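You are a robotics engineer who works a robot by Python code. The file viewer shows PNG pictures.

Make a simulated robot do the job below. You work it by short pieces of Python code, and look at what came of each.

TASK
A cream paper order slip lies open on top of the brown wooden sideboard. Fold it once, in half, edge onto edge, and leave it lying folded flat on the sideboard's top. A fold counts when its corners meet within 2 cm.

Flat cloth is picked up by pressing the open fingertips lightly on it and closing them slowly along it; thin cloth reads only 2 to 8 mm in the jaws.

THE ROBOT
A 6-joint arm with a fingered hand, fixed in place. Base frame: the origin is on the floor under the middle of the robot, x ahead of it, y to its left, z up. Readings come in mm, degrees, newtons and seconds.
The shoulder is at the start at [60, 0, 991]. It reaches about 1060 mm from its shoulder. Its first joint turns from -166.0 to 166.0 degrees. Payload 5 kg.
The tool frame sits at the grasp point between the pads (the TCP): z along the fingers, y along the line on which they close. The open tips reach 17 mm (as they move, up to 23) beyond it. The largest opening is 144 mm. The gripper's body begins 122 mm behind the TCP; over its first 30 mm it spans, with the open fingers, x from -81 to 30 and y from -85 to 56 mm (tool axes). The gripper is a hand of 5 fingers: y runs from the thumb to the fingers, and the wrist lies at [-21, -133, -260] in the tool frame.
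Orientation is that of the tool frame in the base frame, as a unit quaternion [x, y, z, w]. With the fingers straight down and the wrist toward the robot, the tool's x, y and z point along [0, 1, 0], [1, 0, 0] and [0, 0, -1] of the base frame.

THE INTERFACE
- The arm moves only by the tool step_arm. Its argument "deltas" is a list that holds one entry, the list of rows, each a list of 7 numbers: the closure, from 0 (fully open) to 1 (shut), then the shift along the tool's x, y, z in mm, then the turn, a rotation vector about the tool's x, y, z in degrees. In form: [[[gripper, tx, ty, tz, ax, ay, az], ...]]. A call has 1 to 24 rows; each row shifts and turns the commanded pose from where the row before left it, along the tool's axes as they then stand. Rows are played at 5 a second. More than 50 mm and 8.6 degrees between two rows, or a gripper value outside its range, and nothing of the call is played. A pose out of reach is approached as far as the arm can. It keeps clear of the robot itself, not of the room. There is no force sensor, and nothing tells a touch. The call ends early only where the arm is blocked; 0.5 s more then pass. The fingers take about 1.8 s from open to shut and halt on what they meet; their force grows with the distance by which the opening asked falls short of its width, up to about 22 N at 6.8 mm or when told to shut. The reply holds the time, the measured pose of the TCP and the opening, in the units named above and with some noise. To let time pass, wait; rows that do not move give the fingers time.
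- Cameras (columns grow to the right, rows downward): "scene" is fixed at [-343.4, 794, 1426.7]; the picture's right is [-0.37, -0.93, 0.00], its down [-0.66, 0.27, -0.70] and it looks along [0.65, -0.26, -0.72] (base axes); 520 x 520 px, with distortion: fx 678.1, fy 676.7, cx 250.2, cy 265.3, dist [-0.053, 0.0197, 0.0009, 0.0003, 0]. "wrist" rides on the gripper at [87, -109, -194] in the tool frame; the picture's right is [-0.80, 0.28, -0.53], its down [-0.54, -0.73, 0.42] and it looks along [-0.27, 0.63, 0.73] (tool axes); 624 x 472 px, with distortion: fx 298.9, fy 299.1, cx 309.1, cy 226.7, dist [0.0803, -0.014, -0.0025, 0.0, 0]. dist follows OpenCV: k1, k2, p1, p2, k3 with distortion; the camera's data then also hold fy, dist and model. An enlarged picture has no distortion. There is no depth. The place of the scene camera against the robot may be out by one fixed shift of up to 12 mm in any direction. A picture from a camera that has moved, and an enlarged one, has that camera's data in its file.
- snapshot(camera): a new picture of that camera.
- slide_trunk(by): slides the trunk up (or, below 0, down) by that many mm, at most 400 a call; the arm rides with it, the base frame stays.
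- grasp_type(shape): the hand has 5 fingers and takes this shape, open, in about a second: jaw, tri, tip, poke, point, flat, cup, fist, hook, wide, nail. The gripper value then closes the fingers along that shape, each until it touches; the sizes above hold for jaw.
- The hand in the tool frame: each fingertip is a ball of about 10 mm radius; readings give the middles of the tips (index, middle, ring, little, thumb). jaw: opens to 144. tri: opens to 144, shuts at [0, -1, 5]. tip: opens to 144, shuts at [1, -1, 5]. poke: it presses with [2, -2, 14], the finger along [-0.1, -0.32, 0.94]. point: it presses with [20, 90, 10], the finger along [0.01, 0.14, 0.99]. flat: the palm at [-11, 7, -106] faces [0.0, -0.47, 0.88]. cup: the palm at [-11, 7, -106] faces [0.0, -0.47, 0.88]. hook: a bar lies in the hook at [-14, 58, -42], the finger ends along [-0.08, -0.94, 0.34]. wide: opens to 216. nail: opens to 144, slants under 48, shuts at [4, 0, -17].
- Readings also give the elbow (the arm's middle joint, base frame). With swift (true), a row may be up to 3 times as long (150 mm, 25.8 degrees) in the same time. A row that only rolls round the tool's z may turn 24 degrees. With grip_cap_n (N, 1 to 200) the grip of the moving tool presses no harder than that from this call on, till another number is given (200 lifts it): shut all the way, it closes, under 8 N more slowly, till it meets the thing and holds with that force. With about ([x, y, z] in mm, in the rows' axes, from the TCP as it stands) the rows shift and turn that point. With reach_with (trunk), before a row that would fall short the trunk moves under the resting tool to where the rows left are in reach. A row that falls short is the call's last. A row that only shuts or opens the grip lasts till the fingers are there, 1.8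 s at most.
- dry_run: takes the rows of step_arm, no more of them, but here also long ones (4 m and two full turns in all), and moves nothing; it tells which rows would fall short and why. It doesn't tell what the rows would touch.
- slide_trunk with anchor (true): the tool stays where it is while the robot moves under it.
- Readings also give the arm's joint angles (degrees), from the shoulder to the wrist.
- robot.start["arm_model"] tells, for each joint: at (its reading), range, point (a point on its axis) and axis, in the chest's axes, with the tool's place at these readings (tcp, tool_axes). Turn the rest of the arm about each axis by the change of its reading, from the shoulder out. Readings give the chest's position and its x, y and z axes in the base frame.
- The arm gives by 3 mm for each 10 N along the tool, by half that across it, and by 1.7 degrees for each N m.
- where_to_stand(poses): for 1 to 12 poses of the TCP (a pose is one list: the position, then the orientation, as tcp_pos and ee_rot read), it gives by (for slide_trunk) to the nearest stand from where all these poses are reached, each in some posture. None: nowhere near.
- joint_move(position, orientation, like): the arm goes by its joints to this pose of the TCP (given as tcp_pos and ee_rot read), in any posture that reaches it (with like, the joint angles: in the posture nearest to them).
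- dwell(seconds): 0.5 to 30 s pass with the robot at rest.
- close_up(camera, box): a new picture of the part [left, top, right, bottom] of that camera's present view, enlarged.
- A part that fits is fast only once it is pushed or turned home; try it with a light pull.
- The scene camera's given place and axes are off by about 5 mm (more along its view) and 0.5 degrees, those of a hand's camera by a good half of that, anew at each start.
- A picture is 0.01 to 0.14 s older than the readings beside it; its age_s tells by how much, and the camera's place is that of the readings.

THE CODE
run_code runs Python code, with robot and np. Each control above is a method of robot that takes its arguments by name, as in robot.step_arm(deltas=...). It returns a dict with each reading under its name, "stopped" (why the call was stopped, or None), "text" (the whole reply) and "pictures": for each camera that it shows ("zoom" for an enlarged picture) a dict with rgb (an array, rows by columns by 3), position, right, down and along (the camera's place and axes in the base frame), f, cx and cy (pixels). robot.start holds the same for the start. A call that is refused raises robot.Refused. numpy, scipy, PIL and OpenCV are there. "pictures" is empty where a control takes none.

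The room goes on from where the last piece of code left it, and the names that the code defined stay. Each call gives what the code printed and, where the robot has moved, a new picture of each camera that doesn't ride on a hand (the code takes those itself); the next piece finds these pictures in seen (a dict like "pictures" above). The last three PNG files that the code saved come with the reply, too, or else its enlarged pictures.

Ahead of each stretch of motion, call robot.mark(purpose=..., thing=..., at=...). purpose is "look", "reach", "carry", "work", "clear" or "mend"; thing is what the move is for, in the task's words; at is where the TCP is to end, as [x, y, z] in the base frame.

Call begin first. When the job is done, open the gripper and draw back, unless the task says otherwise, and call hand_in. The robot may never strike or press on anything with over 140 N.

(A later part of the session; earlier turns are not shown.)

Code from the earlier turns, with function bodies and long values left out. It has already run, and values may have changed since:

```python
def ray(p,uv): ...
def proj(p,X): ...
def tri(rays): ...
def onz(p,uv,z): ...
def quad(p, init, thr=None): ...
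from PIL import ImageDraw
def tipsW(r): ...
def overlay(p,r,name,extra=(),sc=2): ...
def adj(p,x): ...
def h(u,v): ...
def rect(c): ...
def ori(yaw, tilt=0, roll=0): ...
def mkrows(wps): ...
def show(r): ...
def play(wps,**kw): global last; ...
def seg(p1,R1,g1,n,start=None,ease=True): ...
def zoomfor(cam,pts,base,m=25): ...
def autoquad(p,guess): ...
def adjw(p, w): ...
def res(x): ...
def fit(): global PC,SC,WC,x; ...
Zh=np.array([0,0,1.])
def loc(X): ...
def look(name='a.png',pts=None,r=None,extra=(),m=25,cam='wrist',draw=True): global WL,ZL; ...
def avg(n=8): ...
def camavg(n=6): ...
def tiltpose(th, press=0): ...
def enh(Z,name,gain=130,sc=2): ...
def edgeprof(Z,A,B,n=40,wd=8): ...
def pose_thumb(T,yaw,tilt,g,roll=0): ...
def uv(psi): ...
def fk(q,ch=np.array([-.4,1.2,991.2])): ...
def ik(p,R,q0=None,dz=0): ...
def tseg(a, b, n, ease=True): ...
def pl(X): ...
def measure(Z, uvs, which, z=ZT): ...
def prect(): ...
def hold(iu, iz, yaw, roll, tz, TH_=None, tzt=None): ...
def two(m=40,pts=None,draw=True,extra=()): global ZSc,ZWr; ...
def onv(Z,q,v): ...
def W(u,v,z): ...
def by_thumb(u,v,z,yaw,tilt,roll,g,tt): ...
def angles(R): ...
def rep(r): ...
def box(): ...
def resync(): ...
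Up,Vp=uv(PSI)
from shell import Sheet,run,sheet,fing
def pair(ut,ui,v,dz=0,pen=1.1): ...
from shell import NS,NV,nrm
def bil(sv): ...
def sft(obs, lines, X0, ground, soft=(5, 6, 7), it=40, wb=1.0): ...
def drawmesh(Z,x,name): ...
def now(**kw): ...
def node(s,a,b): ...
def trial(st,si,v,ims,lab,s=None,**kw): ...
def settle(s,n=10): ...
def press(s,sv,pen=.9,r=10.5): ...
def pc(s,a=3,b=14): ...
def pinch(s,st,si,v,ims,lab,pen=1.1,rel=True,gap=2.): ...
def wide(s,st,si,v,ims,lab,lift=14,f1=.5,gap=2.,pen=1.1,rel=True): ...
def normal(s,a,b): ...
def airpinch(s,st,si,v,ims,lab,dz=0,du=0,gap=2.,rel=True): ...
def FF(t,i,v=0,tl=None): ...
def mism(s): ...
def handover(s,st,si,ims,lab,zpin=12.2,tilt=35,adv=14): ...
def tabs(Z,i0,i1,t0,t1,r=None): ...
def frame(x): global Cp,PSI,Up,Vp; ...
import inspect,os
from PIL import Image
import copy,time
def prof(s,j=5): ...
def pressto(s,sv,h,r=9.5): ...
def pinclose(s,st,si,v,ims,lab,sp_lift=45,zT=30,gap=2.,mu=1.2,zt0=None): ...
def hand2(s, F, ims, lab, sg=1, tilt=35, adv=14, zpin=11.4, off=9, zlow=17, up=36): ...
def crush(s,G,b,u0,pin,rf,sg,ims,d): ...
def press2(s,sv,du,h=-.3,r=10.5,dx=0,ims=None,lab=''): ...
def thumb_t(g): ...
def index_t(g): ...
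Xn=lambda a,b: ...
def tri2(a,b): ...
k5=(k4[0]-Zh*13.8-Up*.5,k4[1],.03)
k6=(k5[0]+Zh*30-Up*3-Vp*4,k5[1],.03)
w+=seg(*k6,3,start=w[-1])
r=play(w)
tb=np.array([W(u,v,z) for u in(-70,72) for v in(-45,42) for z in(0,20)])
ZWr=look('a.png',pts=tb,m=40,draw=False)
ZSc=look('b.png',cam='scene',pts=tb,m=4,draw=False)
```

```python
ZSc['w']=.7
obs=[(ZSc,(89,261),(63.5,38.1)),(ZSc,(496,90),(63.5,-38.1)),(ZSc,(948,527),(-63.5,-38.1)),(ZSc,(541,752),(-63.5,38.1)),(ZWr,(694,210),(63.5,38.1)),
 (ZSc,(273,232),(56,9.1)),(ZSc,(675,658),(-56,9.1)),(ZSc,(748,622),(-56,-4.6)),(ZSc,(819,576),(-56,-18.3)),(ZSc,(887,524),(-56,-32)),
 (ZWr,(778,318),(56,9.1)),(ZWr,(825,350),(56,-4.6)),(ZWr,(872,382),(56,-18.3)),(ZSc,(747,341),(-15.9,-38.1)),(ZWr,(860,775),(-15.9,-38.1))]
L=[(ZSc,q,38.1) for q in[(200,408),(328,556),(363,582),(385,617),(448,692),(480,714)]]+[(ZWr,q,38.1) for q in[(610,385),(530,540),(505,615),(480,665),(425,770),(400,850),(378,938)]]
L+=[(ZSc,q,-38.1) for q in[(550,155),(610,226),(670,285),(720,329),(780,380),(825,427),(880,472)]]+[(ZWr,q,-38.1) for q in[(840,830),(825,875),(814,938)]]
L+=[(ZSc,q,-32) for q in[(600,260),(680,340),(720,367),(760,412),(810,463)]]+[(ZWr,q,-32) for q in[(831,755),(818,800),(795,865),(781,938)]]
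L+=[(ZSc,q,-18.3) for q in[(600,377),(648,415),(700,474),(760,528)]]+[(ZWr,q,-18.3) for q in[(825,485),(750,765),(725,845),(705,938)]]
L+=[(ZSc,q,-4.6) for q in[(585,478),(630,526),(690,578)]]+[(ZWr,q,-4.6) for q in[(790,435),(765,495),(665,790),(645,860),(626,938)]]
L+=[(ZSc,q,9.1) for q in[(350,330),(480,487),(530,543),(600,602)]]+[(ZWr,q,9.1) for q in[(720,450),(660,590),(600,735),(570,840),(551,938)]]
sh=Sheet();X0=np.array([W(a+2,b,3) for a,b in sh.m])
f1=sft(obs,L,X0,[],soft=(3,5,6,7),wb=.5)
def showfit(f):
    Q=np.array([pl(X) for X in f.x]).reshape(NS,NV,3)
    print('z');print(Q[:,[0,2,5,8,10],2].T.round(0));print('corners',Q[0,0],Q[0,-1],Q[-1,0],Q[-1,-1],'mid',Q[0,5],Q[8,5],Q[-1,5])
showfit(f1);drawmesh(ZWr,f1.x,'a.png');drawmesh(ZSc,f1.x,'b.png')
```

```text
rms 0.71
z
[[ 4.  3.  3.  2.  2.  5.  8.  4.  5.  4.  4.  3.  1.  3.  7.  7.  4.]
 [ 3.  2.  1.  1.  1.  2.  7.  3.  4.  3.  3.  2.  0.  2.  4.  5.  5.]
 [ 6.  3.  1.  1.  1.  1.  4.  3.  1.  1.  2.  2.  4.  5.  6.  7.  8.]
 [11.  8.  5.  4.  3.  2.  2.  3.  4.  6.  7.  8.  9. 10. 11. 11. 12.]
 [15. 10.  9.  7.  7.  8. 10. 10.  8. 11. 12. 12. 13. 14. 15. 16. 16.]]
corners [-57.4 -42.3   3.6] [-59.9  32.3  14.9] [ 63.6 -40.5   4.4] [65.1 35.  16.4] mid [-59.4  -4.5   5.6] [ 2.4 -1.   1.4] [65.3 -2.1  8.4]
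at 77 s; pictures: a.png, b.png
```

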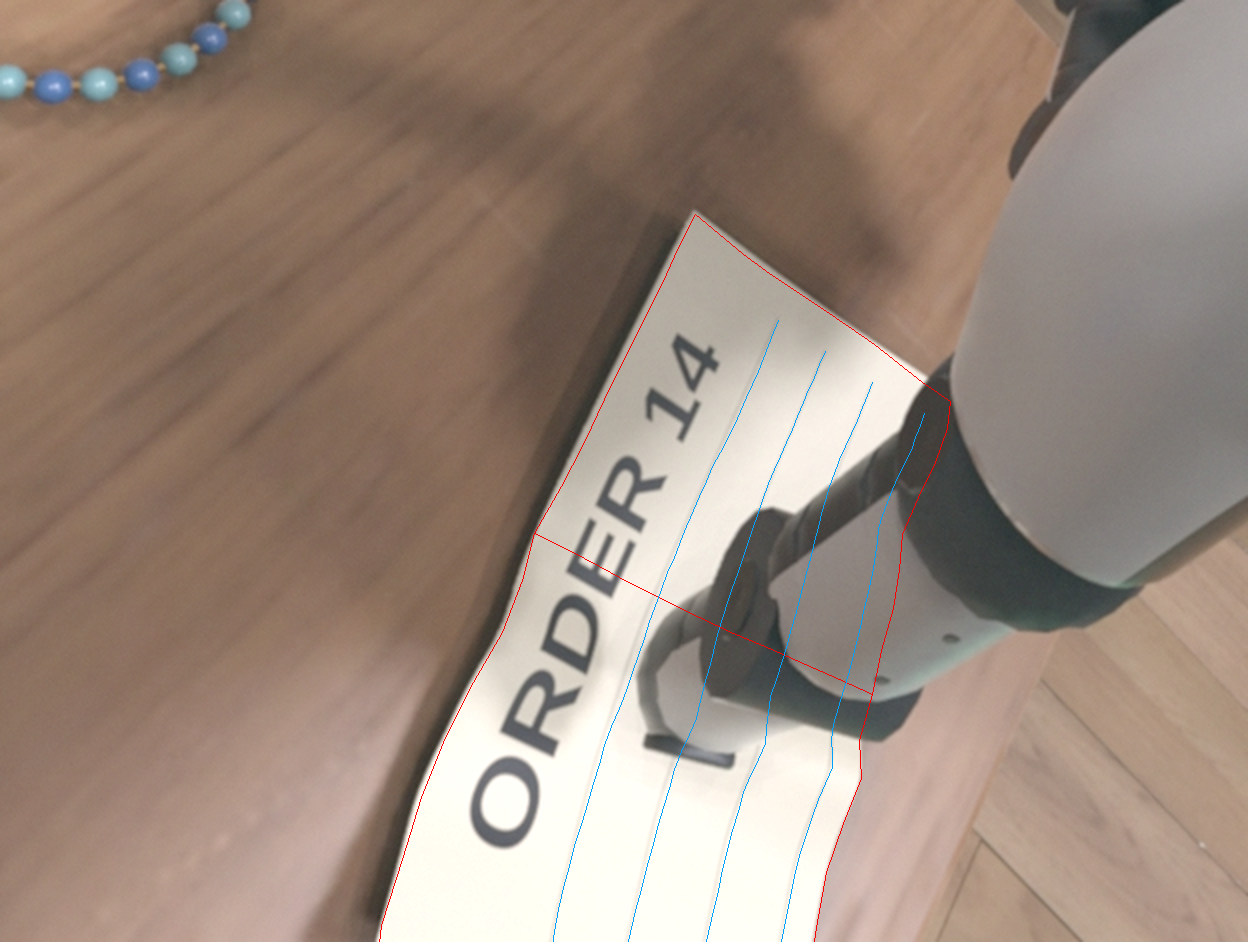

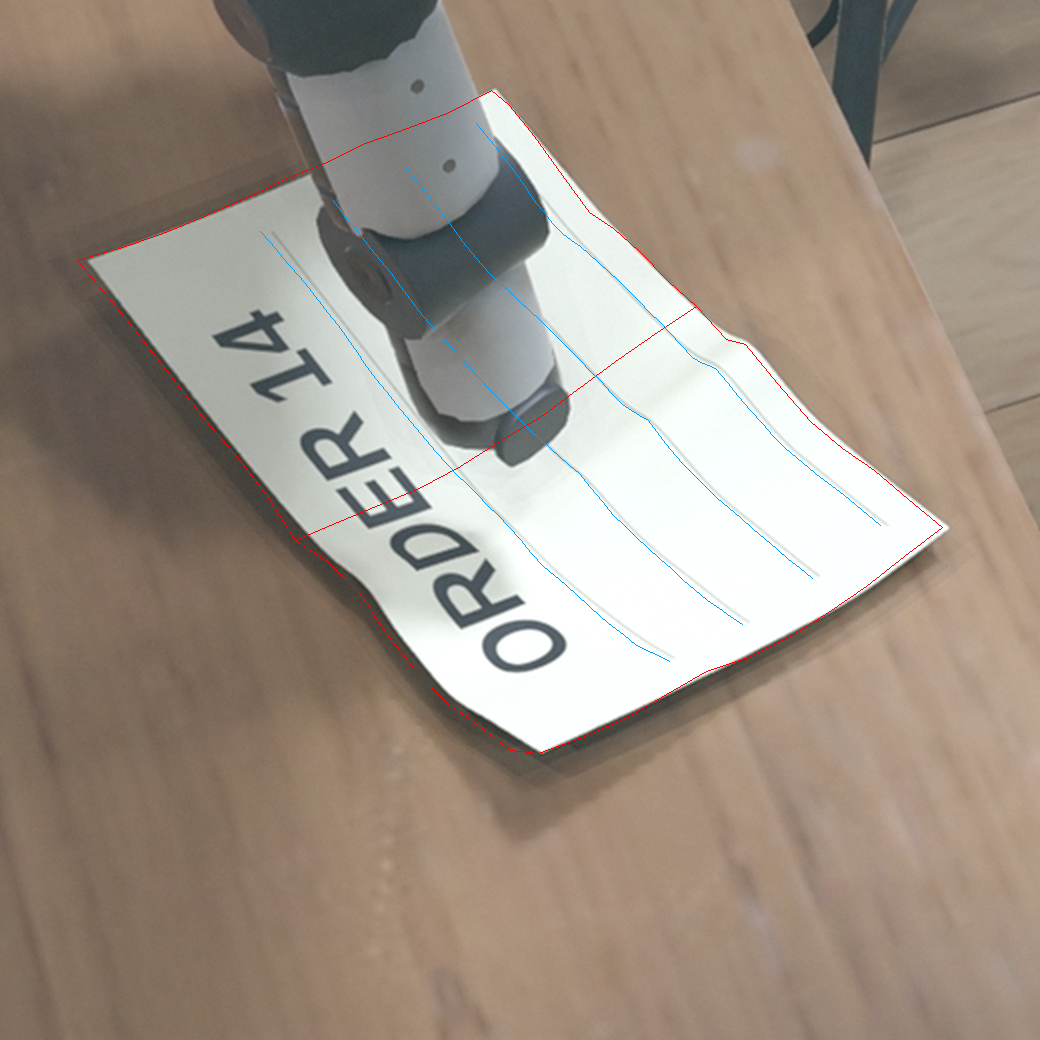

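```python
def zs(s):print(s.x.reshape(NS,NV,3)[:,[0,2,5,8,10],2].T.round(0))
t0=time.time();ims=[];POP={}
for thy,hh in[(40,-3),(40,-6),(30,-4)]:
    s=now(thy=thy);X=node(s,-15.9,12);r_=10.5;f=lambda z:[[X[0],X[1],z,-5,r_]];top=X[2]+r_+3;s.F=None
    run(s,f(top),f(r_+9),34);run(s,f(r_+9),f(r_+1.2+hh),24)
    for _ in range(10):s.step([fing(*f(r_+1.2+hh)[0])])
    ims.append(s.draw('pressed'));print(thy,hh,'pressed');zs(s)
    run(s,f(r_+1.2+hh),f(top),24);settle(s,10);ims.append(s.draw('free'));zs(s);pc(s,3,10);POP[thy,hh]=s
sheet(ims,'sim.png',6);print(time.time()-t0)
```

```text
40 -3 pressed
[[18. 17. 16. 15. 15. 16. 21. 17. 15. 15. 15. 15. 15. 16. 17. 18. 19.]
 [13. 12. 11. 10.  9. 10. 14. 11.  9.  9. 10. 10. 11. 12. 13. 14. 15.]
 [ 8.  6.  5.  4.  2.  1.  3.  1.  2.  3.  4.  5.  6.  7.  8.  9. 11.]
 [ 6.  5.  4.  2.  1.  1.  0.  1.  1.  2.  3.  4.  5.  6.  7.  8.  9.]
 [ 7.  6.  5.  4.  3.  2.  4.  3.  3.  3.  4.  5.  5.  6.  7.  8.  9.]]
[[ 1.  3.  6.  8. 11. 14. 21. 16. 13. 10.  8.  6.  4.  3.  2.  1.  1.]
 [ 1.  3.  6.  8. 11. 15. 21. 16. 13. 10.  8.  6.  4.  3.  2.  1.  1.]
 [ 1.  4.  6.  9. 12. 15. 20. 15. 13. 10.  8.  6.  4.  3.  2.  1.  1.]
 [ 1.  4.  7.  9. 12. 15. 18. 15. 13. 10.  8.  6.  4.  3.  2.  1.  1.]
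 [ 1.  3.  6.  9. 11. 14. 17. 14. 12. 10.  8.  6.  4.  3.  2.  1.  1.]]
[[  0.   0. -33. 102. -10.   0.   0.]
 [  0.   0. -16.  92. -11.   0.   0.]
 [  0.   0.  -7.  73.  -9.   0.   0.]
 [  0.   0.  -1.  26.  -3.   0.   0.]
 [  0.   0.  -5.  56.  -0.   0.   0.]]
40 -6 pressed
[[22. 21. 21. 20. 21. 22. 27. 23. 21. 20. 20. 20. 20. 21. 21. 22. 23.]
 [14. 13. 13. 12. 12. 13. 17. 14. 12. 12. 12. 12. 13. 14. 15. 16. 17.]
 [ 6.  5.  4.  3.  1.  0.  2.  0.  1.  2.  3.  4.  6.  7.  8.  9. 10.]
 [ 5.  4.  3.  2.  1.  0. -1.  0.  1.  2.  2.  3.  4.  5.  6.  7.  8.]
 [ 6.  5.  4.  3.  3.  3.  4.  3.  3.  3.  3.  4.  5.  5.  6.  7.  8.]]
[[14. 12. 10.  8.  7.  7. 12.  7.  5.  4.  3.  2.  2.  2.  2.  1.  1.]
 [13. 11.  9.  7.  6.  5.  9.  5.  3.  2.  1.  1.  1.  1.  1.  1.  1.]
 [13. 11.  9.  6.  4.  2.  4.  1.  1.  1.  1.  1.  1.  1.  1.  1.  1.]
 [16. 14. 12. 10.  8.  6.  6.  4.  4.  4.  4.  4.  4.  4.  4.  4.  4.]
 [20. 18. 15. 14. 12. 10. 11.  9.  8.  7.  7.  7.  7.  7.  7.  7.  7.]]
[[  0.   0. -33. 101. -10.   0.   0.]
 [  0.   0. -16.  91. -11.   0.   0.]
 [  0.   0.  -7.  70.  -9.   0.   0.]
 [  0.   0.  -1.  16.  -3.   0.   0.]
 [  0.   0.  -5.  51.  -0.   0.   0.]]
30 -4 pressed
[[17. 16. 15. 15. 15. 16. 22. 18. 16. 15. 15. 15. 15. 15. 16. 16. 17.]
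 [11. 11. 10.  9.  9. 10. 14. 11.  9.  9.  9.  9. 10. 10. 11. 12. 13.]
 [ 6.  5.  4.  3.  2.  1.  2.  1.  1.  2.  3.  4.  5.  6.  6.  7.  8.]
 [ 5.  4.  3.  2.  1.  1.  0.  1.  1.  2.  2.  3.  4.  5.  5.  6.  7.]
 [ 6.  5.  4.  3.  3.  2.  3.  3.  3.  3.  4.  4.  5.  5.  6.  7.  7.]]
[[ 1.  2.  3.  5.  7.  9. 15. 10.  8.  6.  4.  3.  2.  1.  1.  1.  1.]
 [ 1.  2.  4.  5.  7.  9. 14. 10.  8.  6.  4.  3.  2.  1.  1.  1.  1.]
 [ 1.  3.  4.  6.  8. 10. 13. 10.  8.  6.  4.  3.  2.  1.  1.  1.  1.]
 [ 1.  3.  5.  6.  8. 10. 12. 10.  8.  6.  4.  3.  2.  1.  1.  1.  1.]
 [ 1.  2.  4.  5.  7.  8. 10.  8.  7.  5.  4.  3.  2.  1.  1.  1.  1.]]
[[  0.   0. -33.  84. -10.   0.   0.]
 [  0.   0. -16.  75. -11.   0.   0.]
 [  0.   0.  -7.  57.  -9.   0.   0.]
 [  0.   0.  -1.  11.  -3.   0.   0.]
 [  0.   0.  -5.  41.  -0.   0.   0.]]
27.962028741836548
at 77 s; pictures: sim.png
```

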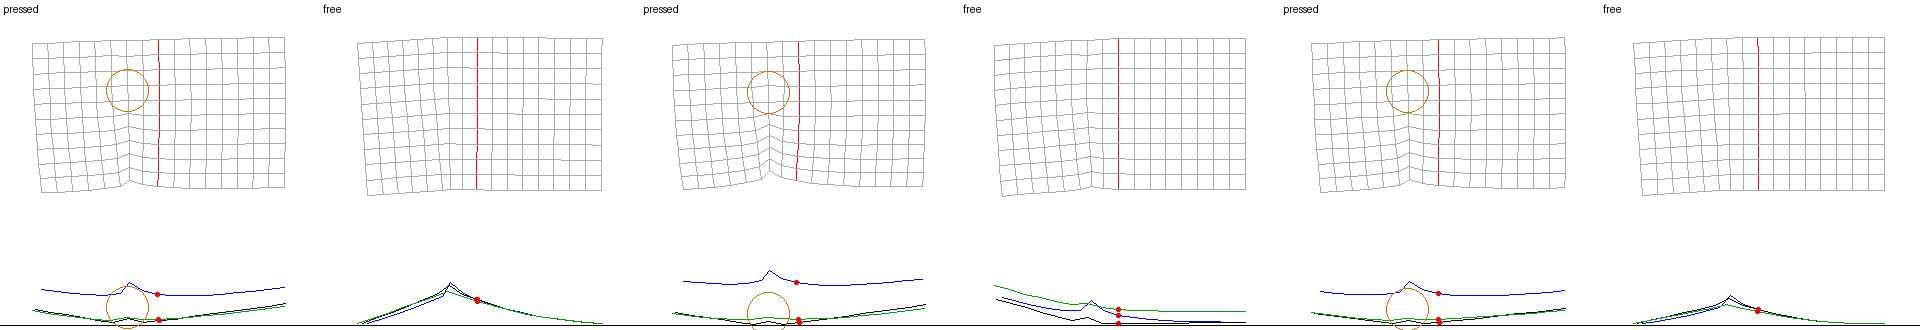

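```python
t0=time.time();ims=[]
for ks,thy,hh in[(40,40,-2),(40,40,-5),(150,40,-2),(150,40,-5)]:
    s=now(thy=thy,ks=ks);X=node(s,-15.9,12);r_=10.5;f=lambda z:[[X[0],X[1],z,-5,r_]];top=X[2]+r_+3;s.F=None
    run(s,f(top),f(r_+9),34);run(s,f(r_+9),f(r_+1.2+hh),24,it=14)
    for _ in range(10):s.step([fing(*f(r_+1.2+hh)[0])])
    ims.append(s.draw('pressed'));print(ks,thy,hh,'pressed');zs(s)
    run(s,f(r_+1.2+hh),f(top),24);settle(s,20);ims.append(s.draw('free'));zs(s);pc(s,3,10);POP[ks,thy,hh]=s
sheet(ims,'sim.png',4);print(time.time()-t0)
```

```text
40 40 -2 pressed
[[17. 16. 15. 14. 14. 14. 20. 16. 14. 14. 14. 15. 15. 16. 16. 17. 18.]
 [12. 11. 10. 10.  9.  9. 13. 10.  9.  9. 10. 10. 11. 12. 13. 13. 14.]
 [ 7.  6.  5.  4.  3.  1.  3.  2.  2.  3.  4.  5.  6.  7.  8.  9. 10.]
 [ 5.  4.  3.  2.  1.  1.  1.  1.  1.  2.  3.  4.  4.  5.  6.  7.  8.]
 [ 5.  4.  3.  2.  2.  2.  3.  2.  2.  2.  3.  4.  4.  5.  6.  7.  8.]]
[[13. 11.  9.  8.  7.  6. 11.  6.  4.  3.  2.  2.  2.  1.  1.  1.  1.]
 [12. 10.  8.  7.  5.  4.  8.  4.  2.  2.  1.  1.  1.  1.  1.  1.  1.]
 [12. 10.  8.  6.  4.  2.  3.  1.  1.  1.  1.  1.  1.  1.  1.  1.  1.]
 [15. 13. 11.  9.  7.  6.  6.  4.  4.  3.  3.  3.  3.  3.  3.  4.  4.]
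 [18. 16. 14. 13. 11. 10. 11.  8.  7.  7.  6.  6.  6.  6.  6.  6.  6.]]
[[  0.   0. -33.  86. -10.   0.   0.]
 [  0.   0. -16.  79. -11.   0.   0.]
 [  0.   0.  -7.  63.  -9.   0.   0.]
 [  0.   0.  -1.  30.  -3.   0.   0.]
 [  0.   0.  -5.  51.  -0.   0.   0.]]
40 40 -5 pressed
[[21. 21. 21. 21. 22. 23. 28. 24. 22. 21. 20. 20. 20. 20. 20. 21. 22.]
 [14. 13. 13. 12. 13. 14. 18. 15. 13. 12. 12. 12. 13. 13. 14. 15. 15.]
 [ 6.  5.  4.  2.  1.  0.  2.  0.  1.  2.  3.  4.  5.  6.  7.  8.  9.]
 [ 5.  4.  3.  2.  1.  0. -1.  0.  1.  2.  2.  4.  4.  5.  6.  7.  8.]
 [ 7.  6.  5.  4.  4.  4.  6.  5.  4.  4.  5.  6.  6.  7.  8.  9. 10.]]
[[13. 11. 10.  8.  7.  7. 12.  7.  5.  4.  3.  2.  2.  2.  2.  2.  2.]
 [12. 10.  8.  7.  6.  5.  9.  5.  3.  2.  1.  1.  1.  1.  1.  1.  1.]
 [12. 10.  8.  6.  4.  2.  3.  1.  1.  1.  1.  1.  1.  1.  1.  1.  1.]
 [16. 14. 12. 10.  8.  7.  6.  5.  4.  4.  4.  4.  4.  4.  4.  4.  4.]
 [19. 17. 15. 14. 12. 11. 11.  9.  8.  8.  8.  7.  7.  7.  7.  7.  7.]]
[[  0.   0. -33.  88. -10.   0.   0.]
 [  0.   0. -16.  81. -11.   0.   0.]
 [  0.   0.  -7.  63.  -9.   0.   0.]
 [  0.   0.  -1.  21.  -3.   0.   0.]
 [  0.   0.  -5.  53.  -0.   0.   0.]]
150 40 -2 pressed
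[[16. 15. 14. 14. 13. 14. 19. 15. 14. 13. 14. 14. 14. 15. 15. 16. 17.]
 [12. 11. 10.  9.  9.  9. 13.  9.  9.  9.  9. 10. 10. 11. 11. 12. 13.]
 [ 7.  6.  5.  4.  3.  1.  3.  1.  2.  3.  4.  5.  5.  6.  7.  8.  9.]
 [ 5.  4.  3.  2.  1.  1.  1.  1.  1.  1.  2.  3.  3.  4.  5.  6.  6.]
 [ 5.  4.  3.  2.  2.  2.  2.  2.  2.  2.  2.  3.  3.  4.  4.  5.  6.]]
[[12. 10.  9.  7.  6.  6. 10.  6.  4.  3.  2.  2.  2.  2.  1.  1.  1.]
 [11.  9.  8.  6.  5.  4.  7.  4.  2.  2.  1.  1.  1.  1.  1.  1.  1.]
 [11.  9.  7.  6.  4.  2.  3.  1.  1.  1.  1.  1.  1.  1.  1.  1.  1.]
 [14. 12. 11.  9.  7.  6.  6.  4.  4.  4.  3.  3.  3.  3.  3.  3.  4.]
 [17. 16. 14. 13. 11. 10. 11.  9.  8.  7.  7.  6.  6.  6.  6.  6.  6.]]
[[  0.   0. -33.  80. -10.   0.   0.]
 [  0.   0. -16.  74. -11.   0.   0.]
 [  0.   0.  -7.  57.  -9.   0.   0.]
 [  0.   0.  -1.  31.  -3.   0.   0.]
 [  0.   0.  -5.  49.  -0.   0.   0.]]
150 40 -5 pressed
[[22. 21. 21. 22. 23. 24. 29. 25. 23. 21. 21. 20. 20. 20. 21. 21. 22.]
 [14. 13. 13. 13. 13. 15. 19. 15. 13. 12. 12. 12. 13. 13. 14. 15. 15.]
 [ 6.  5.  4.  2.  1.  0.  2.  0.  1.  2.  3.  4.  5.  6.  7.  8.  9.]
 [ 5.  4.  3.  2.  1.  0. -1.  0.  0.  1.  2.  4.  5.  6.  7.  8.  9.]
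 [ 7.  6.  5.  5.  4.  5.  7.  6.  5.  5.  6.  6.  7.  8.  9. 10. 11.]]
[[13. 11. 10.  8.  8.  7. 12.  8.  5.  4.  3.  3.  2.  2.  2.  2.  2.]
 [11. 10.  8.  7.  6.  5.  9.  5.  3.  2.  1.  1.  1.  1.  1.  1.  1.]
 [12. 10.  8.  6.  4.  2.  3.  1.  1.  1.  1.  1.  1.  1.  1.  1.  1.]
 [15. 13. 12. 10.  8.  7.  7.  5.  4.  4.  4.  4.  4.  4.  4.  4.  4.]
 [19. 17. 16. 14. 12. 11. 12. 10.  9.  8.  8.  8.  7.  7.  7.  7.  7.]]
[[  0.   0. -33.  85. -10.   0.   0.]
 [  0.   0. -16.  79. -11.   0.   0.]
 [  0.   0.  -7.  59.  -9.   0.   0.]
 [  0.   0.  -1.  23.  -3.   0.   0.]
 [  0.   0.  -5.  48.  -0.   0.   0.]]
51.06690979003906
at 77 s; pictures: sim.png
```

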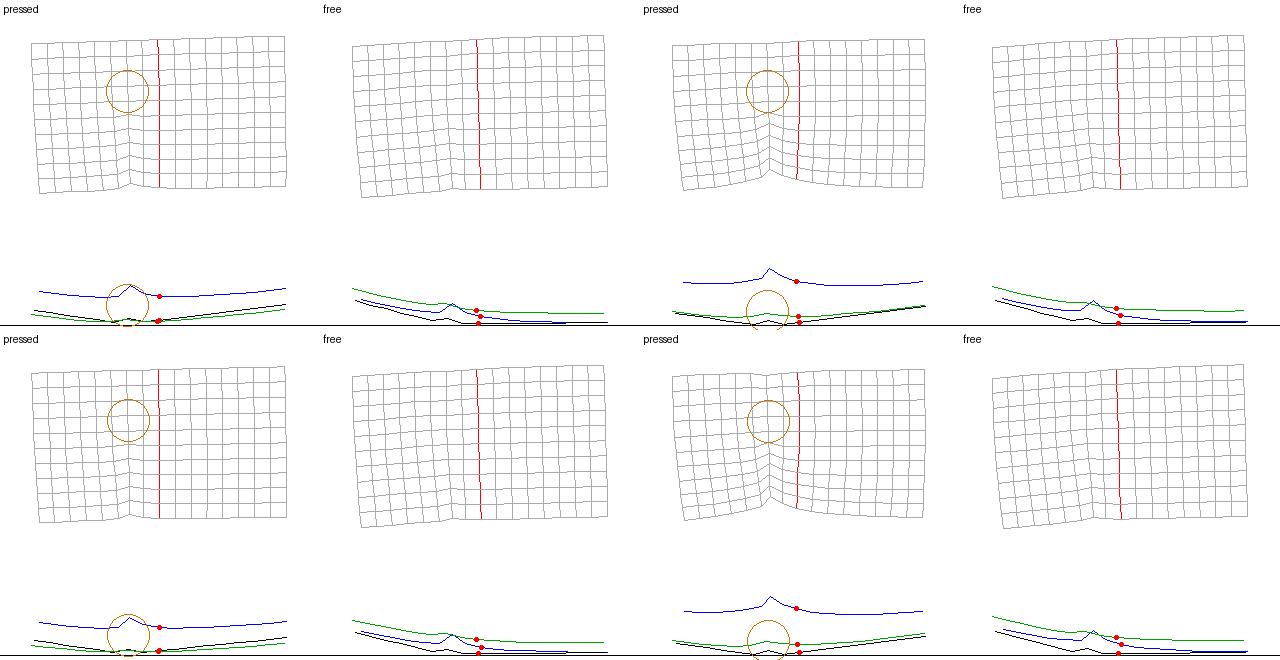

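```python
src=open('shell.py').read()
src=src.replace("for k,(c,ax,r,mu) in enumerate(F):","for k,(c,ax,r,mu,*LL) in enumerate(F):").replace("l=np.clip(q@ax,0,50)","l=np.clip(q@ax,0,LL[0] if LL else 50)").replace("for cc,ax,r,mu in s.F or []","for cc,ax,r,mu,*LL in s.F or []")
src+='''
def hand(u,v,z,tilt,g,mu=1.1,mun=.3):
    # TCP (u,v,z over the top), tilt (+: index lower), closure
    a=np.radians(tilt);Y=np.array([np.cos(a),0,-np.sin(a)]);Z=np.array([-np.sin(a),0,-np.cos(a)]);P=np.array([u,v,z],float);F=[];V=np.array([0,1.,0])
    for sg,y,zz,sl,r,b,l in((-1,-83.3+72*g,3+1.8*g,5+25*g,10.5,9.5,7.3),(1,81.5-72*g,5.5,15+20*g,9.,8.5,6.8)):
        c=P+y*Y+zz*Z;s_=np.radians(sl);up=-Z*np.cos(s_)+sg*Y*np.sin(s_);bk=sg*Y*np.cos(s_)+Z*np.sin(s_)
        F.append((c,up,r,mu,50))
        for d in(0,2.):F.append((c+bk*b-up*(l-d)-V*5,V,1.2,mun,10))
    return F
def low(F):return [min(F[k][0][2]-F[k][2] for k in q) for q in((0,1),(3,4))]
def at_thumb(un,zl,v,tilt,g,**kw):
    F=hand(0,v,0,tilt,g);return [un-F[1][0][0],v,zl-low(F)[0],tilt,g]
def at_index(un,zl,v,tilt,g,**kw):
    F=hand(0,v,0,tilt,g);return [un-F[4][0][0],v,zl-low(F)[1],tilt,g]
def both(un,zt,zi,v,g,who='index'):
    ts=np.linspace(-50,50,101);d=[np.subtract(*low(hand(0,0,0,t,g))) for t in ts];t=np.interp(zt-zi,d,ts)
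    return at_index(un,zi,v,t,g) if who=='index' else at_thumb(un,zt,v,t,g)
def go(s,B,n=None,it=8,step=1.):
    A=np.array(s.P,float);B=np.array(B,float)
    if n is None:
        a,b=hand(*A),hand(*B);n=int(max(np.linalg.norm(a[k][0]-b[k][0]) for k in(0,3))/step)+2
    for k in range(1,n+1):s.step(hand(*(A+(B-A)*k/n),mu=s.muf,mun=getattr(s,'mun',.3)),it)
    s.P=B
'''
open('shell2.py','w').write(src)
import importlib,sys
import shell2;importlib.reload(shell2)
from shell2 import hand,low,at_thumb,at_index,both,go
def conv(s,**kw):
    n=shell2.Sheet(thy=40,ks=40);n.x=s.x.copy();n.th0=s.th0.copy()
    for k,v in kw.items():setattr(n,k,v)
    return n
print(os.cpu_count())
SP=POP[40,40,-2];SP.x[:,:2]-=SP.x[8*NV+5,:2];X=SP.x.reshape(NS,NV,3);print(X[0,5],X[-1,5])
def phaseA(s,ims,lab,a=5,v=0,zt=0.,gl=.8,zi=.7):
    X=s.x.reshape(NS,NV,3);ui=X[-1,5,0]+.3-a;ut=X[0,5,0]-4.5
    gs=np.linspace(0,1,101);g0=np.interp(-(ui-ut),[hand(0,0,0,0,g)[1][0][0]-hand(0,0,0,0,g)[4][0][0] for g in gs],gs)
    s.P=both(ui,16,16,v,g0);s.F=None;go(s,both(ui,zt,zi,v,g0));ims.append(s.draw(lab+' down g%.2f'%g0))
    for g in np.linspace(g0,gl,6)[1:]:
        go(s,both(ui,zt,zi,v,g),step=.8)
        if abs(g-(g0+(gl-g0)*.2))<1e-6 or g==gl:ims.append(s.draw('g%.2f'%g))
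    return ui
t0=time.time();ims=[];PA={}
for mut in(.35,.8):
    s=conv(SP,mut=mut);ui=phaseA(s,ims,'mut%.1f'%mut);PA[mut]=(copy.deepcopy(s),ui)
    go(s,both(ui,10,10,0,.9));ims.append(s.draw('lift'));go(s,both(ui,13,13,0,.99));ims.append(s.draw('pinch'));X=s.x.reshape(NS,NV,3);print(X[0,5],X[-1,5],mism(s));pc(s,1,16)
sheet(ims,'sim.png',5);print(time.time()-t0)
```

```text
2
[-61.6  -4.   12. ] [63.5  1.5  1.3]
[48.6 -3.   6.6] [52.9  3.2  0.5] [13.7  6.9 60.8]
[[  0.   0.   0.   0. -33.  80. -10.  32.   0.   0.   0.   0.   0.   0.   0.]
 [  0.   0.   0.   0. -16.  74. -11.  32.   0.   0.   0.   0.   0.   0.   0.]
 [  0.   0.   0.   0.  -7.  61.  -9.  32.   0.   0.   0.   0.   0.   0.   0.]
 [  0.   0.   0.   0.  -1.  30.  -3.  31.   0.   0.   0.   0.   0.   0.   0.]
 [  0.  -3.   0.   0.  -5.  51.  -0.  33.   0.   0.   0.   0.   0.   0.   0.]]
[17.4 -1.1  0.6] [57.4  2.5  0.6] [35.3 44.8 52.2]
[[  0.   0.   0.   0. -33.  84. -10.   0.  91.   0.   0.   0.   0.   0.   0.]
 [  0.   0.   0.   0. -16.  76. -11.   0.  93.   0.   0.   0.   0.   0.   0.]
 [  0.   0.   0.  -3.  -7.  62.  -9.   0.  93.   0.   0.   0.   0.   0.   0.]
 [  0.   0.   0.  -0.  -1.  30.  -3.   0.  92.   0.   0.   0.   0.   0.   0.]
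 [  0.   0.   0.   0.  -5.  49.  -0.   0.  92.   0.   0.   0.   0.   0.   0.]]
28.98239040374756
at 77 s; pictures: sim.png
```

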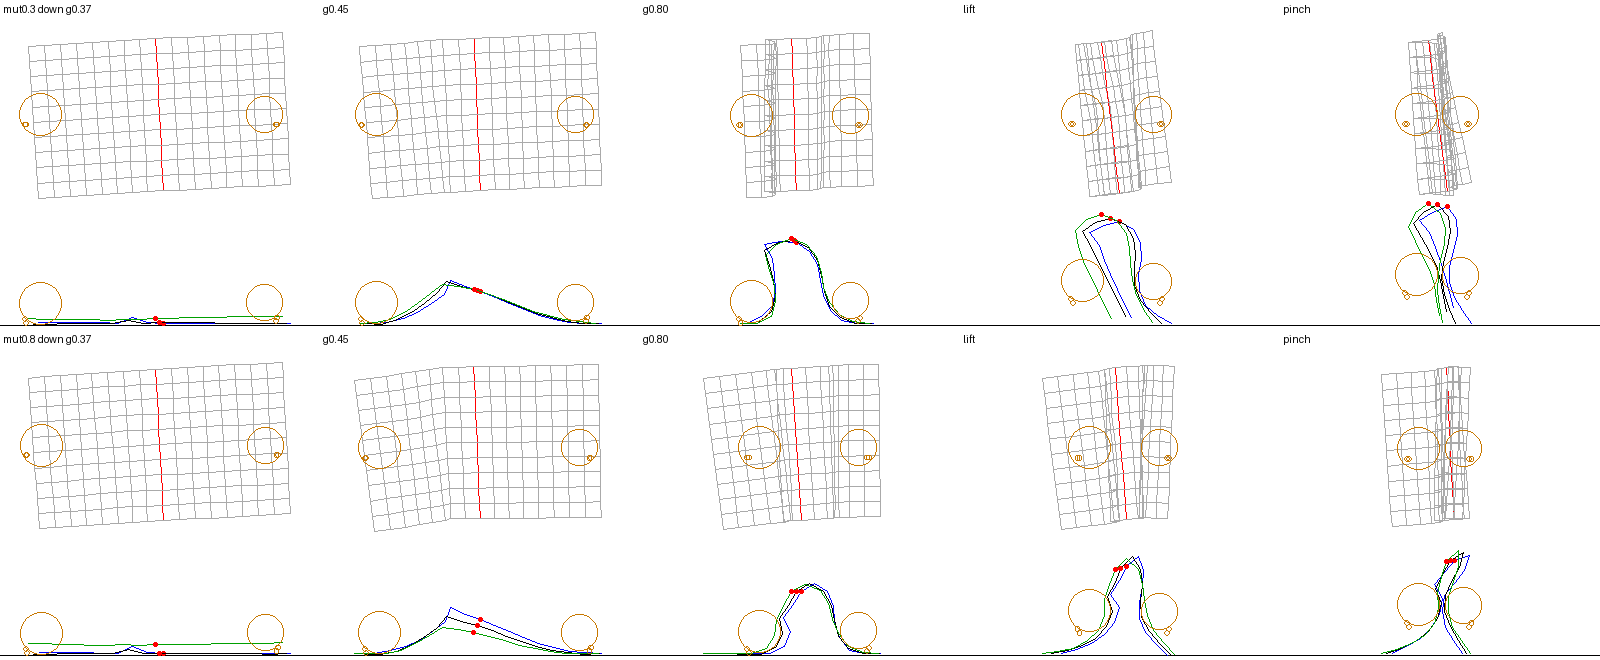

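```python
def ends(s):
    X=s.x.reshape(NS,NV,3);return 'ends -s %s +s %s d %s'%(X[0,5].round(1),X[-1,5].round(1),(X[0,[0,5,10],0]-X[-1,[0,5,10],0]).round(1))
def topinch(s,ui,ims=None):
    go(s,both(ui,4,.7,0,.88));go(s,both(ui,9,8,0,.95));go(s,both(ui,13,13,0,.99))
    if ims is not None:ims.append(s.draw('pinch'))
def lay(s,ims,lab,sg=1,tl=40,drag=14,gpin=.92,zpin=.5,zfree=1.5,gout=.55):
    u,v,z,_,g=s.P;A=at_index if sg>0 else at_thumb;B=at_thumb if sg>0 else at_index;k=4 if sg>0 else 1;kp=5-k
    un=hand(*s.P)[k][0][0]
    go(s,A(un,15,v,sg*tl*.5,g));go(s,A(un,12,v,sg*tl,g));go(s,A(un+sg*drag,1.,v,sg*tl,g));ims.append(s.draw(lab+' laid'))
    up=hand(*s.P)[kp][0][0]
    zz=(zpin,zfree) if sg>0 else (zfree,zpin);who='thumb' if sg>0 else 'index'
    go(s,both(up+sg*6,*zz,v,gpin,who));ims.append(s.draw('pin'));print(lab,'pin',ends(s),'nail',round(up+sg*6,1))
    for gg in np.linspace(gpin,gout,4)[1:]:go(s,both(up+sg*6,*zz,v,gg,who))
    ims.append(s.draw('fallen'));print(lab,'fallen',ends(s));return up+sg*6
t0=time.time();ims=[];LY={}
s1=conv(SP,mut=.35);ui=phaseA(s1,[],'',a=7);topinch(s1,ui,ims);print(ends(s1));S1=copy.deepcopy(s1)
for sg,tl in((1,40),(-1,25)):
    s=copy.deepcopy(s1);un=lay(s,ims,'sg%d'%sg,sg,tl);LY[sg]=(s,un)
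sheet(ims,'sim.png',4);print(time.time()-t0)
```

```text
ends -s [47.1 -2.9  7. ] +s [52.4  2.4  0.6] d [-8.  -5.3 -2.7]
sg1 pin ends -s [58.6 -2.8  1.6] +s [55.3  2.4  0.5] d [ 7.   3.3 -0.5] nail 53.9
sg1 fallen ends -s [60.3 -2.5  1.1] +s [56.2  2.5  0.5] d [7.4 4.1 0.2]
sg-1 pin ends -s [24.8 -2.6  0.6] +s [40.6  2.6  0.6] d [-19.8 -15.8 -12. ] nail 34.0
sg-1 fallen ends -s [4.3 0.2 0.6] +s [40.3  2.3  0.6] d [-35.4 -36.  -36.8]
31.258947134017944
at 77 s; pictures: sim.png
```

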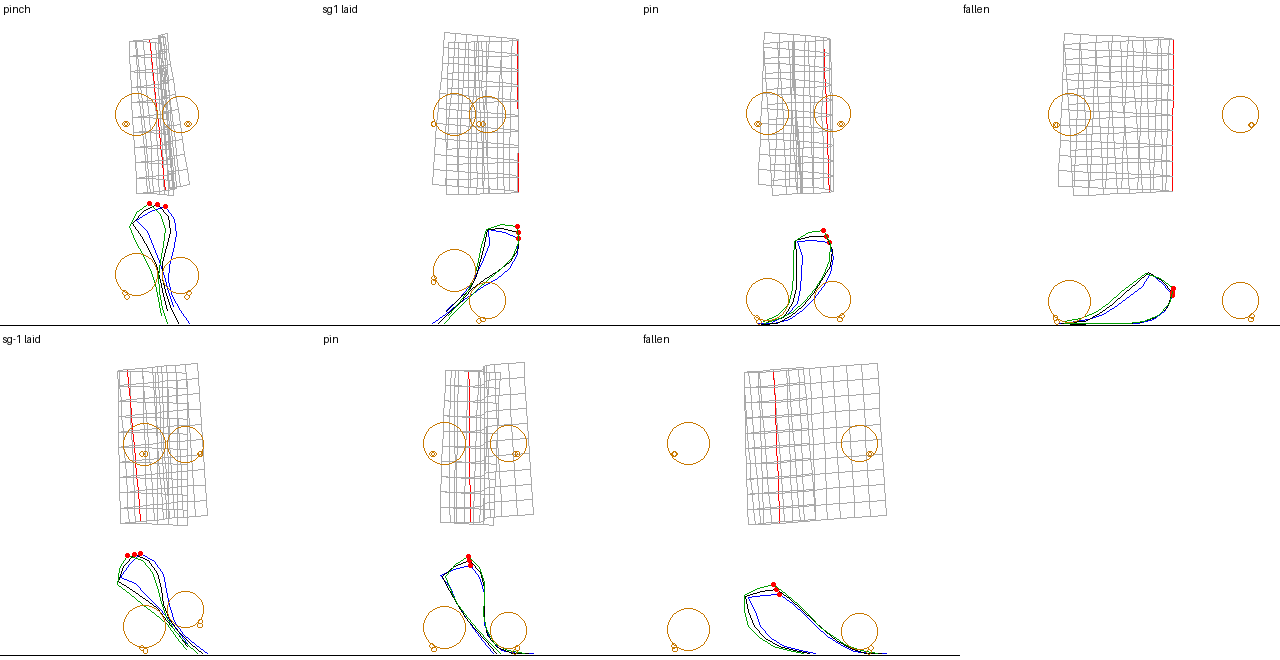

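```python
def tcp_from(T,I,v):
    # TCP pose from wanted tip centres (u,z) of thumb and index
    T=np.array(T,float);I=np.array(I,float);d=I-T;sp=np.linalg.norm(d);g=(164.8-sp)/144
    for _ in range(3):
        dz=5.5-3-1.8*g;g=(164.8-np.sqrt(sp*sp-dz*dz))/144
    tl=np.degrees(np.arctan2(-d[1],d[0])-np.arctan2(dz,164.8-144*g));F=hand(0,v,0,tl,g)
    return [T[0]-F[0][0][0],v,T[1]-F[0][0][2],tl,g]
def pinpose(un,zl,I,v=0):
    T=np.array([un+6,12.5])
    for _ in range(6):
        P=tcp_from(T,I,v);F=hand(*P);T+=[un-F[1][0][0],zl-low(F)[0]]
    return P
def crush2(s,un,ims,lab,zl=.6,hi=36,d0=54,d1=58,zend=12.6):
    go(s,pinpose(un,zl,(un+80,hi-6)));go(s,pinpose(un,zl,(un+66,hi+2)));go(s,pinpose(un,zl,(un+d0,hi+2)));ims.append(s.draw(lab+' over tilt %d'%s.P[3]))
    go(s,pinpose(un,zl,(un+d0+2,24)));ims.append(s.draw('mid'));go(s,pinpose(un,zl,(un+d1,zend)));ims.append(s.draw('press'));print(lab,ends(s));pc(s,1,16)
    P=np.array(s.P);go(s,P+[-5,0,3,0,0]);go(s,P+[-8,0,40,0,0]);s.F=None
    for _ in range(14):s.step([])
    ims.append(s.draw('free'));print(mism(s))
t0=time.time();ims=[];FULL={}
for mut,zt in((.35,1.),(.8,1.5)):
    s=conv(SP,mut=mut);ui=phaseA(s,[],'',a=6,zt=zt);ims.append(s.draw('g.8 mut%.1f'%mut));topinch(s,ui,ims);print(ends(s));s1=copy.deepcopy(s)
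    un=lay(s,ims,'',1,40);s2=copy.deepcopy(s);crush2(s,un,ims,'');FULL[mut]=(s1,s2,un,s);ims.append(Image.new('RGB',(320,330),'white'))
sheet(ims,'sim.png',5);print(time.time()-t0)
```

```text
ends -s [48.1 -2.4  6.9] +s [53.3  2.5  0.4] d [-8.3 -5.2 -3.4]
 pin ends -s [59.8 -3.5  1.7] +s [55.6  1.4  0.2] d [ 8.2  4.2 -0.1] nail 54.9
 fallen ends -s [62.3 -3.4  1.2] +s [57.3  1.5  0.5] d [8.4 5.  0.8]
 ends -s [68.7 -1.4  4.5] +s [56.   1.3  0.5] d [ 8.  12.7  8. ]
[[  0.   0.   0.   0. -33.  83. -10.  81.  33.   0.   0.   0.   0.   0.   0.]
 [  0.   0.   4.   0. -16.  76. -11. 101.  29.   0.   0.   0.   0.   0.   0.]
 [  0.  20.   0.   0.  -7.  42.  -9. 110.  27.   0.   0.   0.   0.   0.   0.]
 [  0.   0.   0.   0.  -1.  30.  -3.  81.  26.   0.   0.   0.   0.   0.   0.]
 [  0.   0.   0.   0.  -5.  49.  -0.  57.  27.   0.   0.   0.   0.   0.   0.]]
[30.9 35.8 35.1]
ends -s [18.4 -5.5  0.6] +s [54.2  1.9  0.6] d [-31.9 -35.7 -39.7]
 pin ends -s [38.1 -4.5  0.6] +s [52.4 -0.3  0. ] d [-11.8 -14.3 -16.8] nail 54.9
 fallen ends -s [37.9 -4.2  1.4] +s [52.8 -0.4  0.2] d [-12.6 -14.9 -17.2]
 ends -s [37.8 -4.   1.6] +s [53.4 -0.3  0.6] d [-13.1 -15.5 -18. ]
[[  0.   0.   0.   0. -33.  83. -10.   0.  85.   7.   0.   0.   0.   0.   0.]
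 [  0.   0.   0.   0. -16.  76. -11.   0.  89.  11.   0.   0.   0.   0.   0.]
 [  0.   0.   0.   0.  -7.  62.  -9.   0.  89.  15.   0.   0.   0.   0.   0.]
 [  0.   0.   0.   0.  -1.  30.  -3.   0.  88.  14.   0.   0.   0.   0.   0.]
 [  0.   0.   0.   0.  -5.  50.  -0.   0.  88.  14.   0.   0.   0.   0.   0.]]
[44.2 47.1 47.4]
67.08719539642334
at 77 s; pictures: sim.png
```

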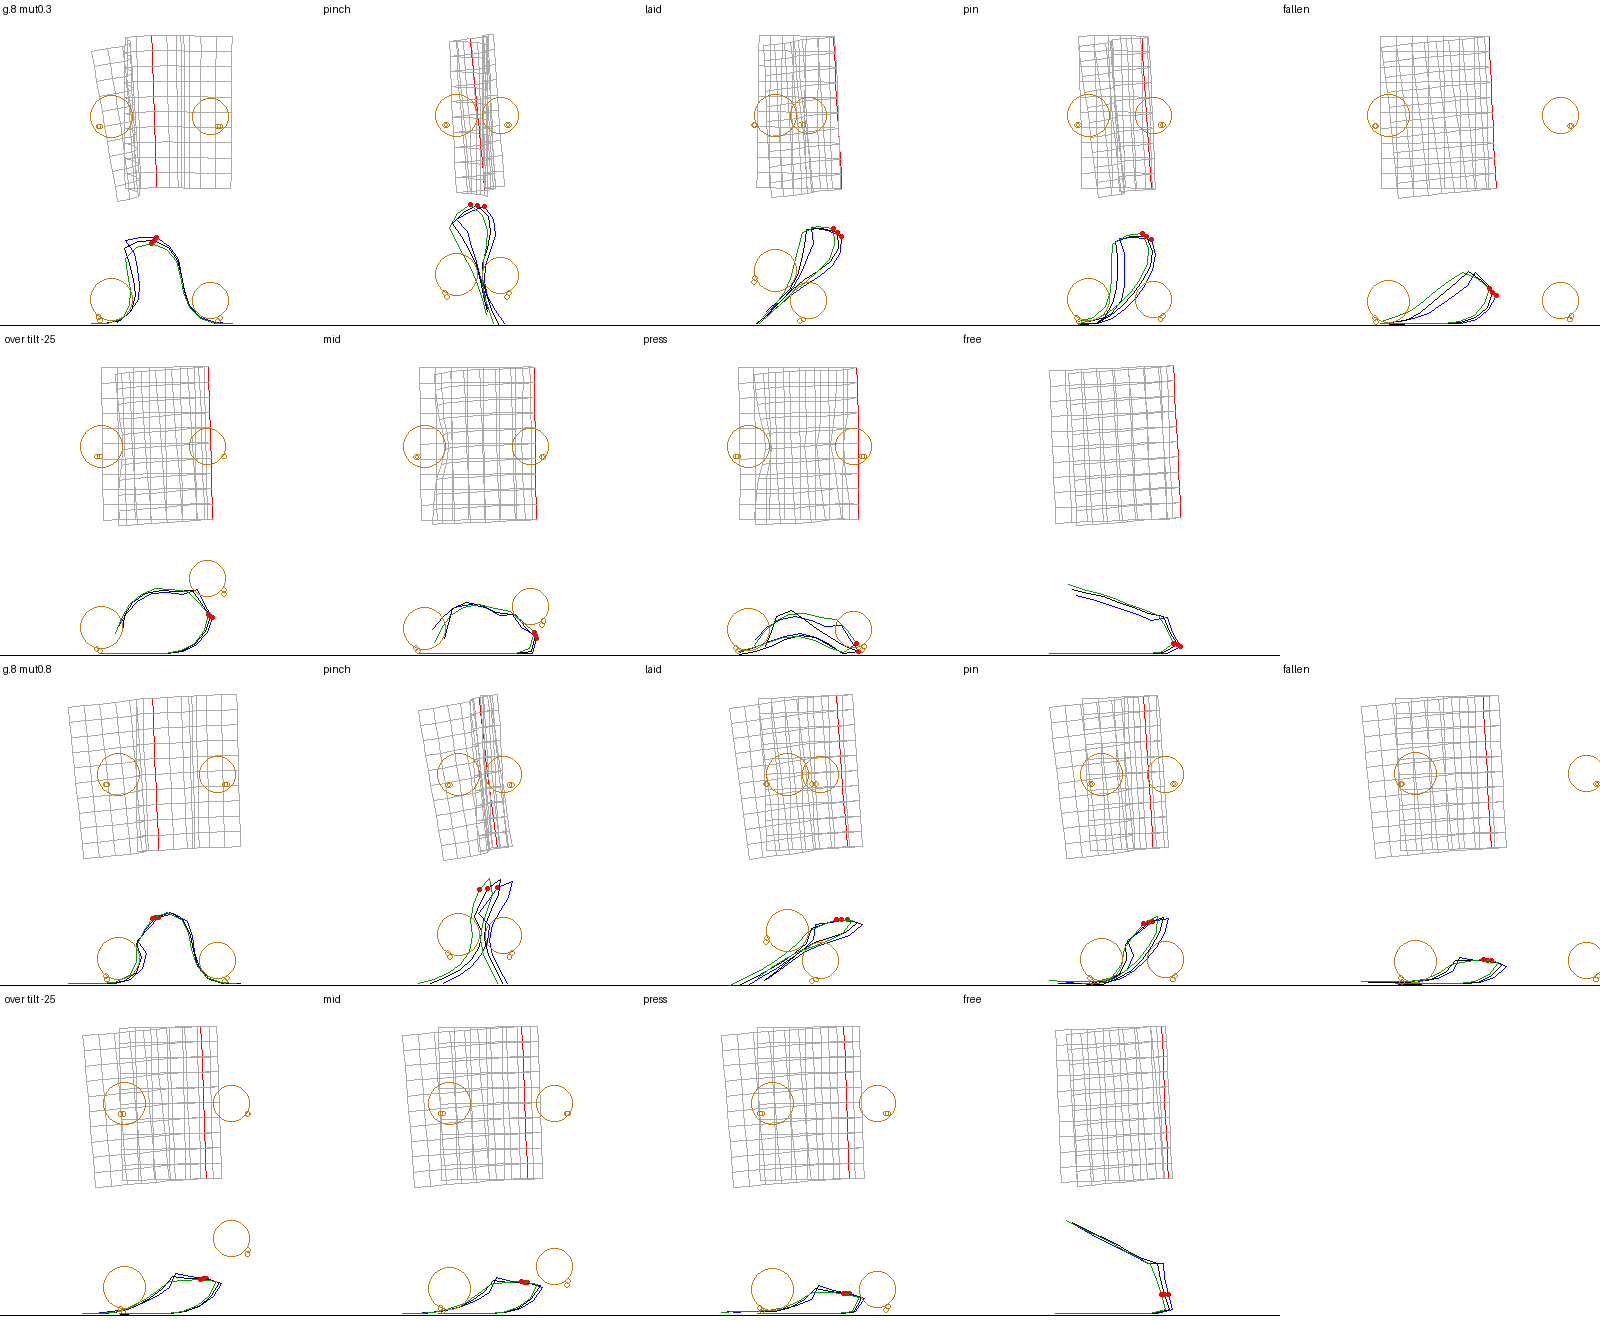

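```python
import json,glob
fs=sorted(glob.glob('pics/*_zoom.json'))
print(json.load(open(fs[-1])).keys())
out=[]
for f in fs:
    j=json.load(open(f));p=np.array(j['position']);out.append((f[5:8],np.round(p).astype(int).tolist()))
print([o for o in out if o[1][0]>-200])
```

```text
dict_keys(['position', 'right', 'down', 'along', 'f', 'cx', 'cy', 'age_s'])
[('004', [1, 614, 1213]), ('006', [1, 614, 1213]), ('013', [66, 809, 1087]), ('016', [69, 821, 1017]), ('022', [67, 825, 1011]), ('026', [68, 825, 1010]), ('032', [68, 825, 1010]), ('045', [61, 827, 1007]), ('048', [61, 827, 1007]), ('050', [61, 827, 1007]), ('079', [39, 775, 1024]), ('085', [37, 728, 1022]), ('090', [37, 728, 1022]), ('092', [37, 728, 1022]), ('096', [82, 792, 1013]), ('102', [84, 776, 1013]), ('106', [83, 747, 1013]), ('111', [83, 747, 1013]), ('115', [139, 680, 1027]), ('121', [45, 726, 1029]), ('126', [45, 726, 1029]), ('129', [-32, 765, 987]), ('136', [-42, 736, 994]), ('143', [-24, 760, 1020]), ('150', [-28, 757, 1007]), ('156', [-21, 761, 1016]), ('163', [-23, 757, 1009]), ('171', [-23, 758, 1010]), ('176', [-23, 758, 1010]), ('181', [-23, 756, 1020]), ('186', [-23, 756, 1020]), ('189', [-9, 763, 1009]), ('195', [-7, 766, 1010]), ('201', [-8, 765, 1010]), ('206', [-8, 765, 1010]), ('211', [0, 767, 1021]), ('216', [0, 767, 1021]), ('220', [0, 767, 1021]), ('223', [0, 758, 1010]), ('229', [-2, 760, 1011]), ('235', [26, 767, 1039]), ('240', [26, 767, 1039]), ('248', [84, 802, 1044]), ('254', [84, 799, 1018]), ('260', [85, 800, 1006]), ('266', [82, 794, 1035]), ('271', [82, 794, 1035])]
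at 77 s; pictures: none, as the robot has not moved
```

```python
def mont(ids,name,cols=3):
    I=[Image.open('pics/%s_zoom.png'%i).convert('RGB') for i in ids];w,hh=624,472
    R=Image.new('RGB',(w*cols,hh*((len(I)+cols-1)//cols)))
    for k,i in enumerate(I):
        a=(255*np.clip(np.array(i)/190,0,1)**.7).astype(np.uint8);im=Image.fromarray(a).resize((w,hh));ImageDraw.Draw(im).text((4,4),ids[k],fill=(255,255,0));R.paste(im,(w*(k%cols),hh*(k//cols)))
    R.save(name)
mont(['156','163','171','176','181','189'],'a.png');mont(['195','201','206','211','223','229'],'b.png');mont(['016','022','026','032','143','150'],'c.png')
```

```text
at 77 s; pictures: a.png, b.png, c.png
```

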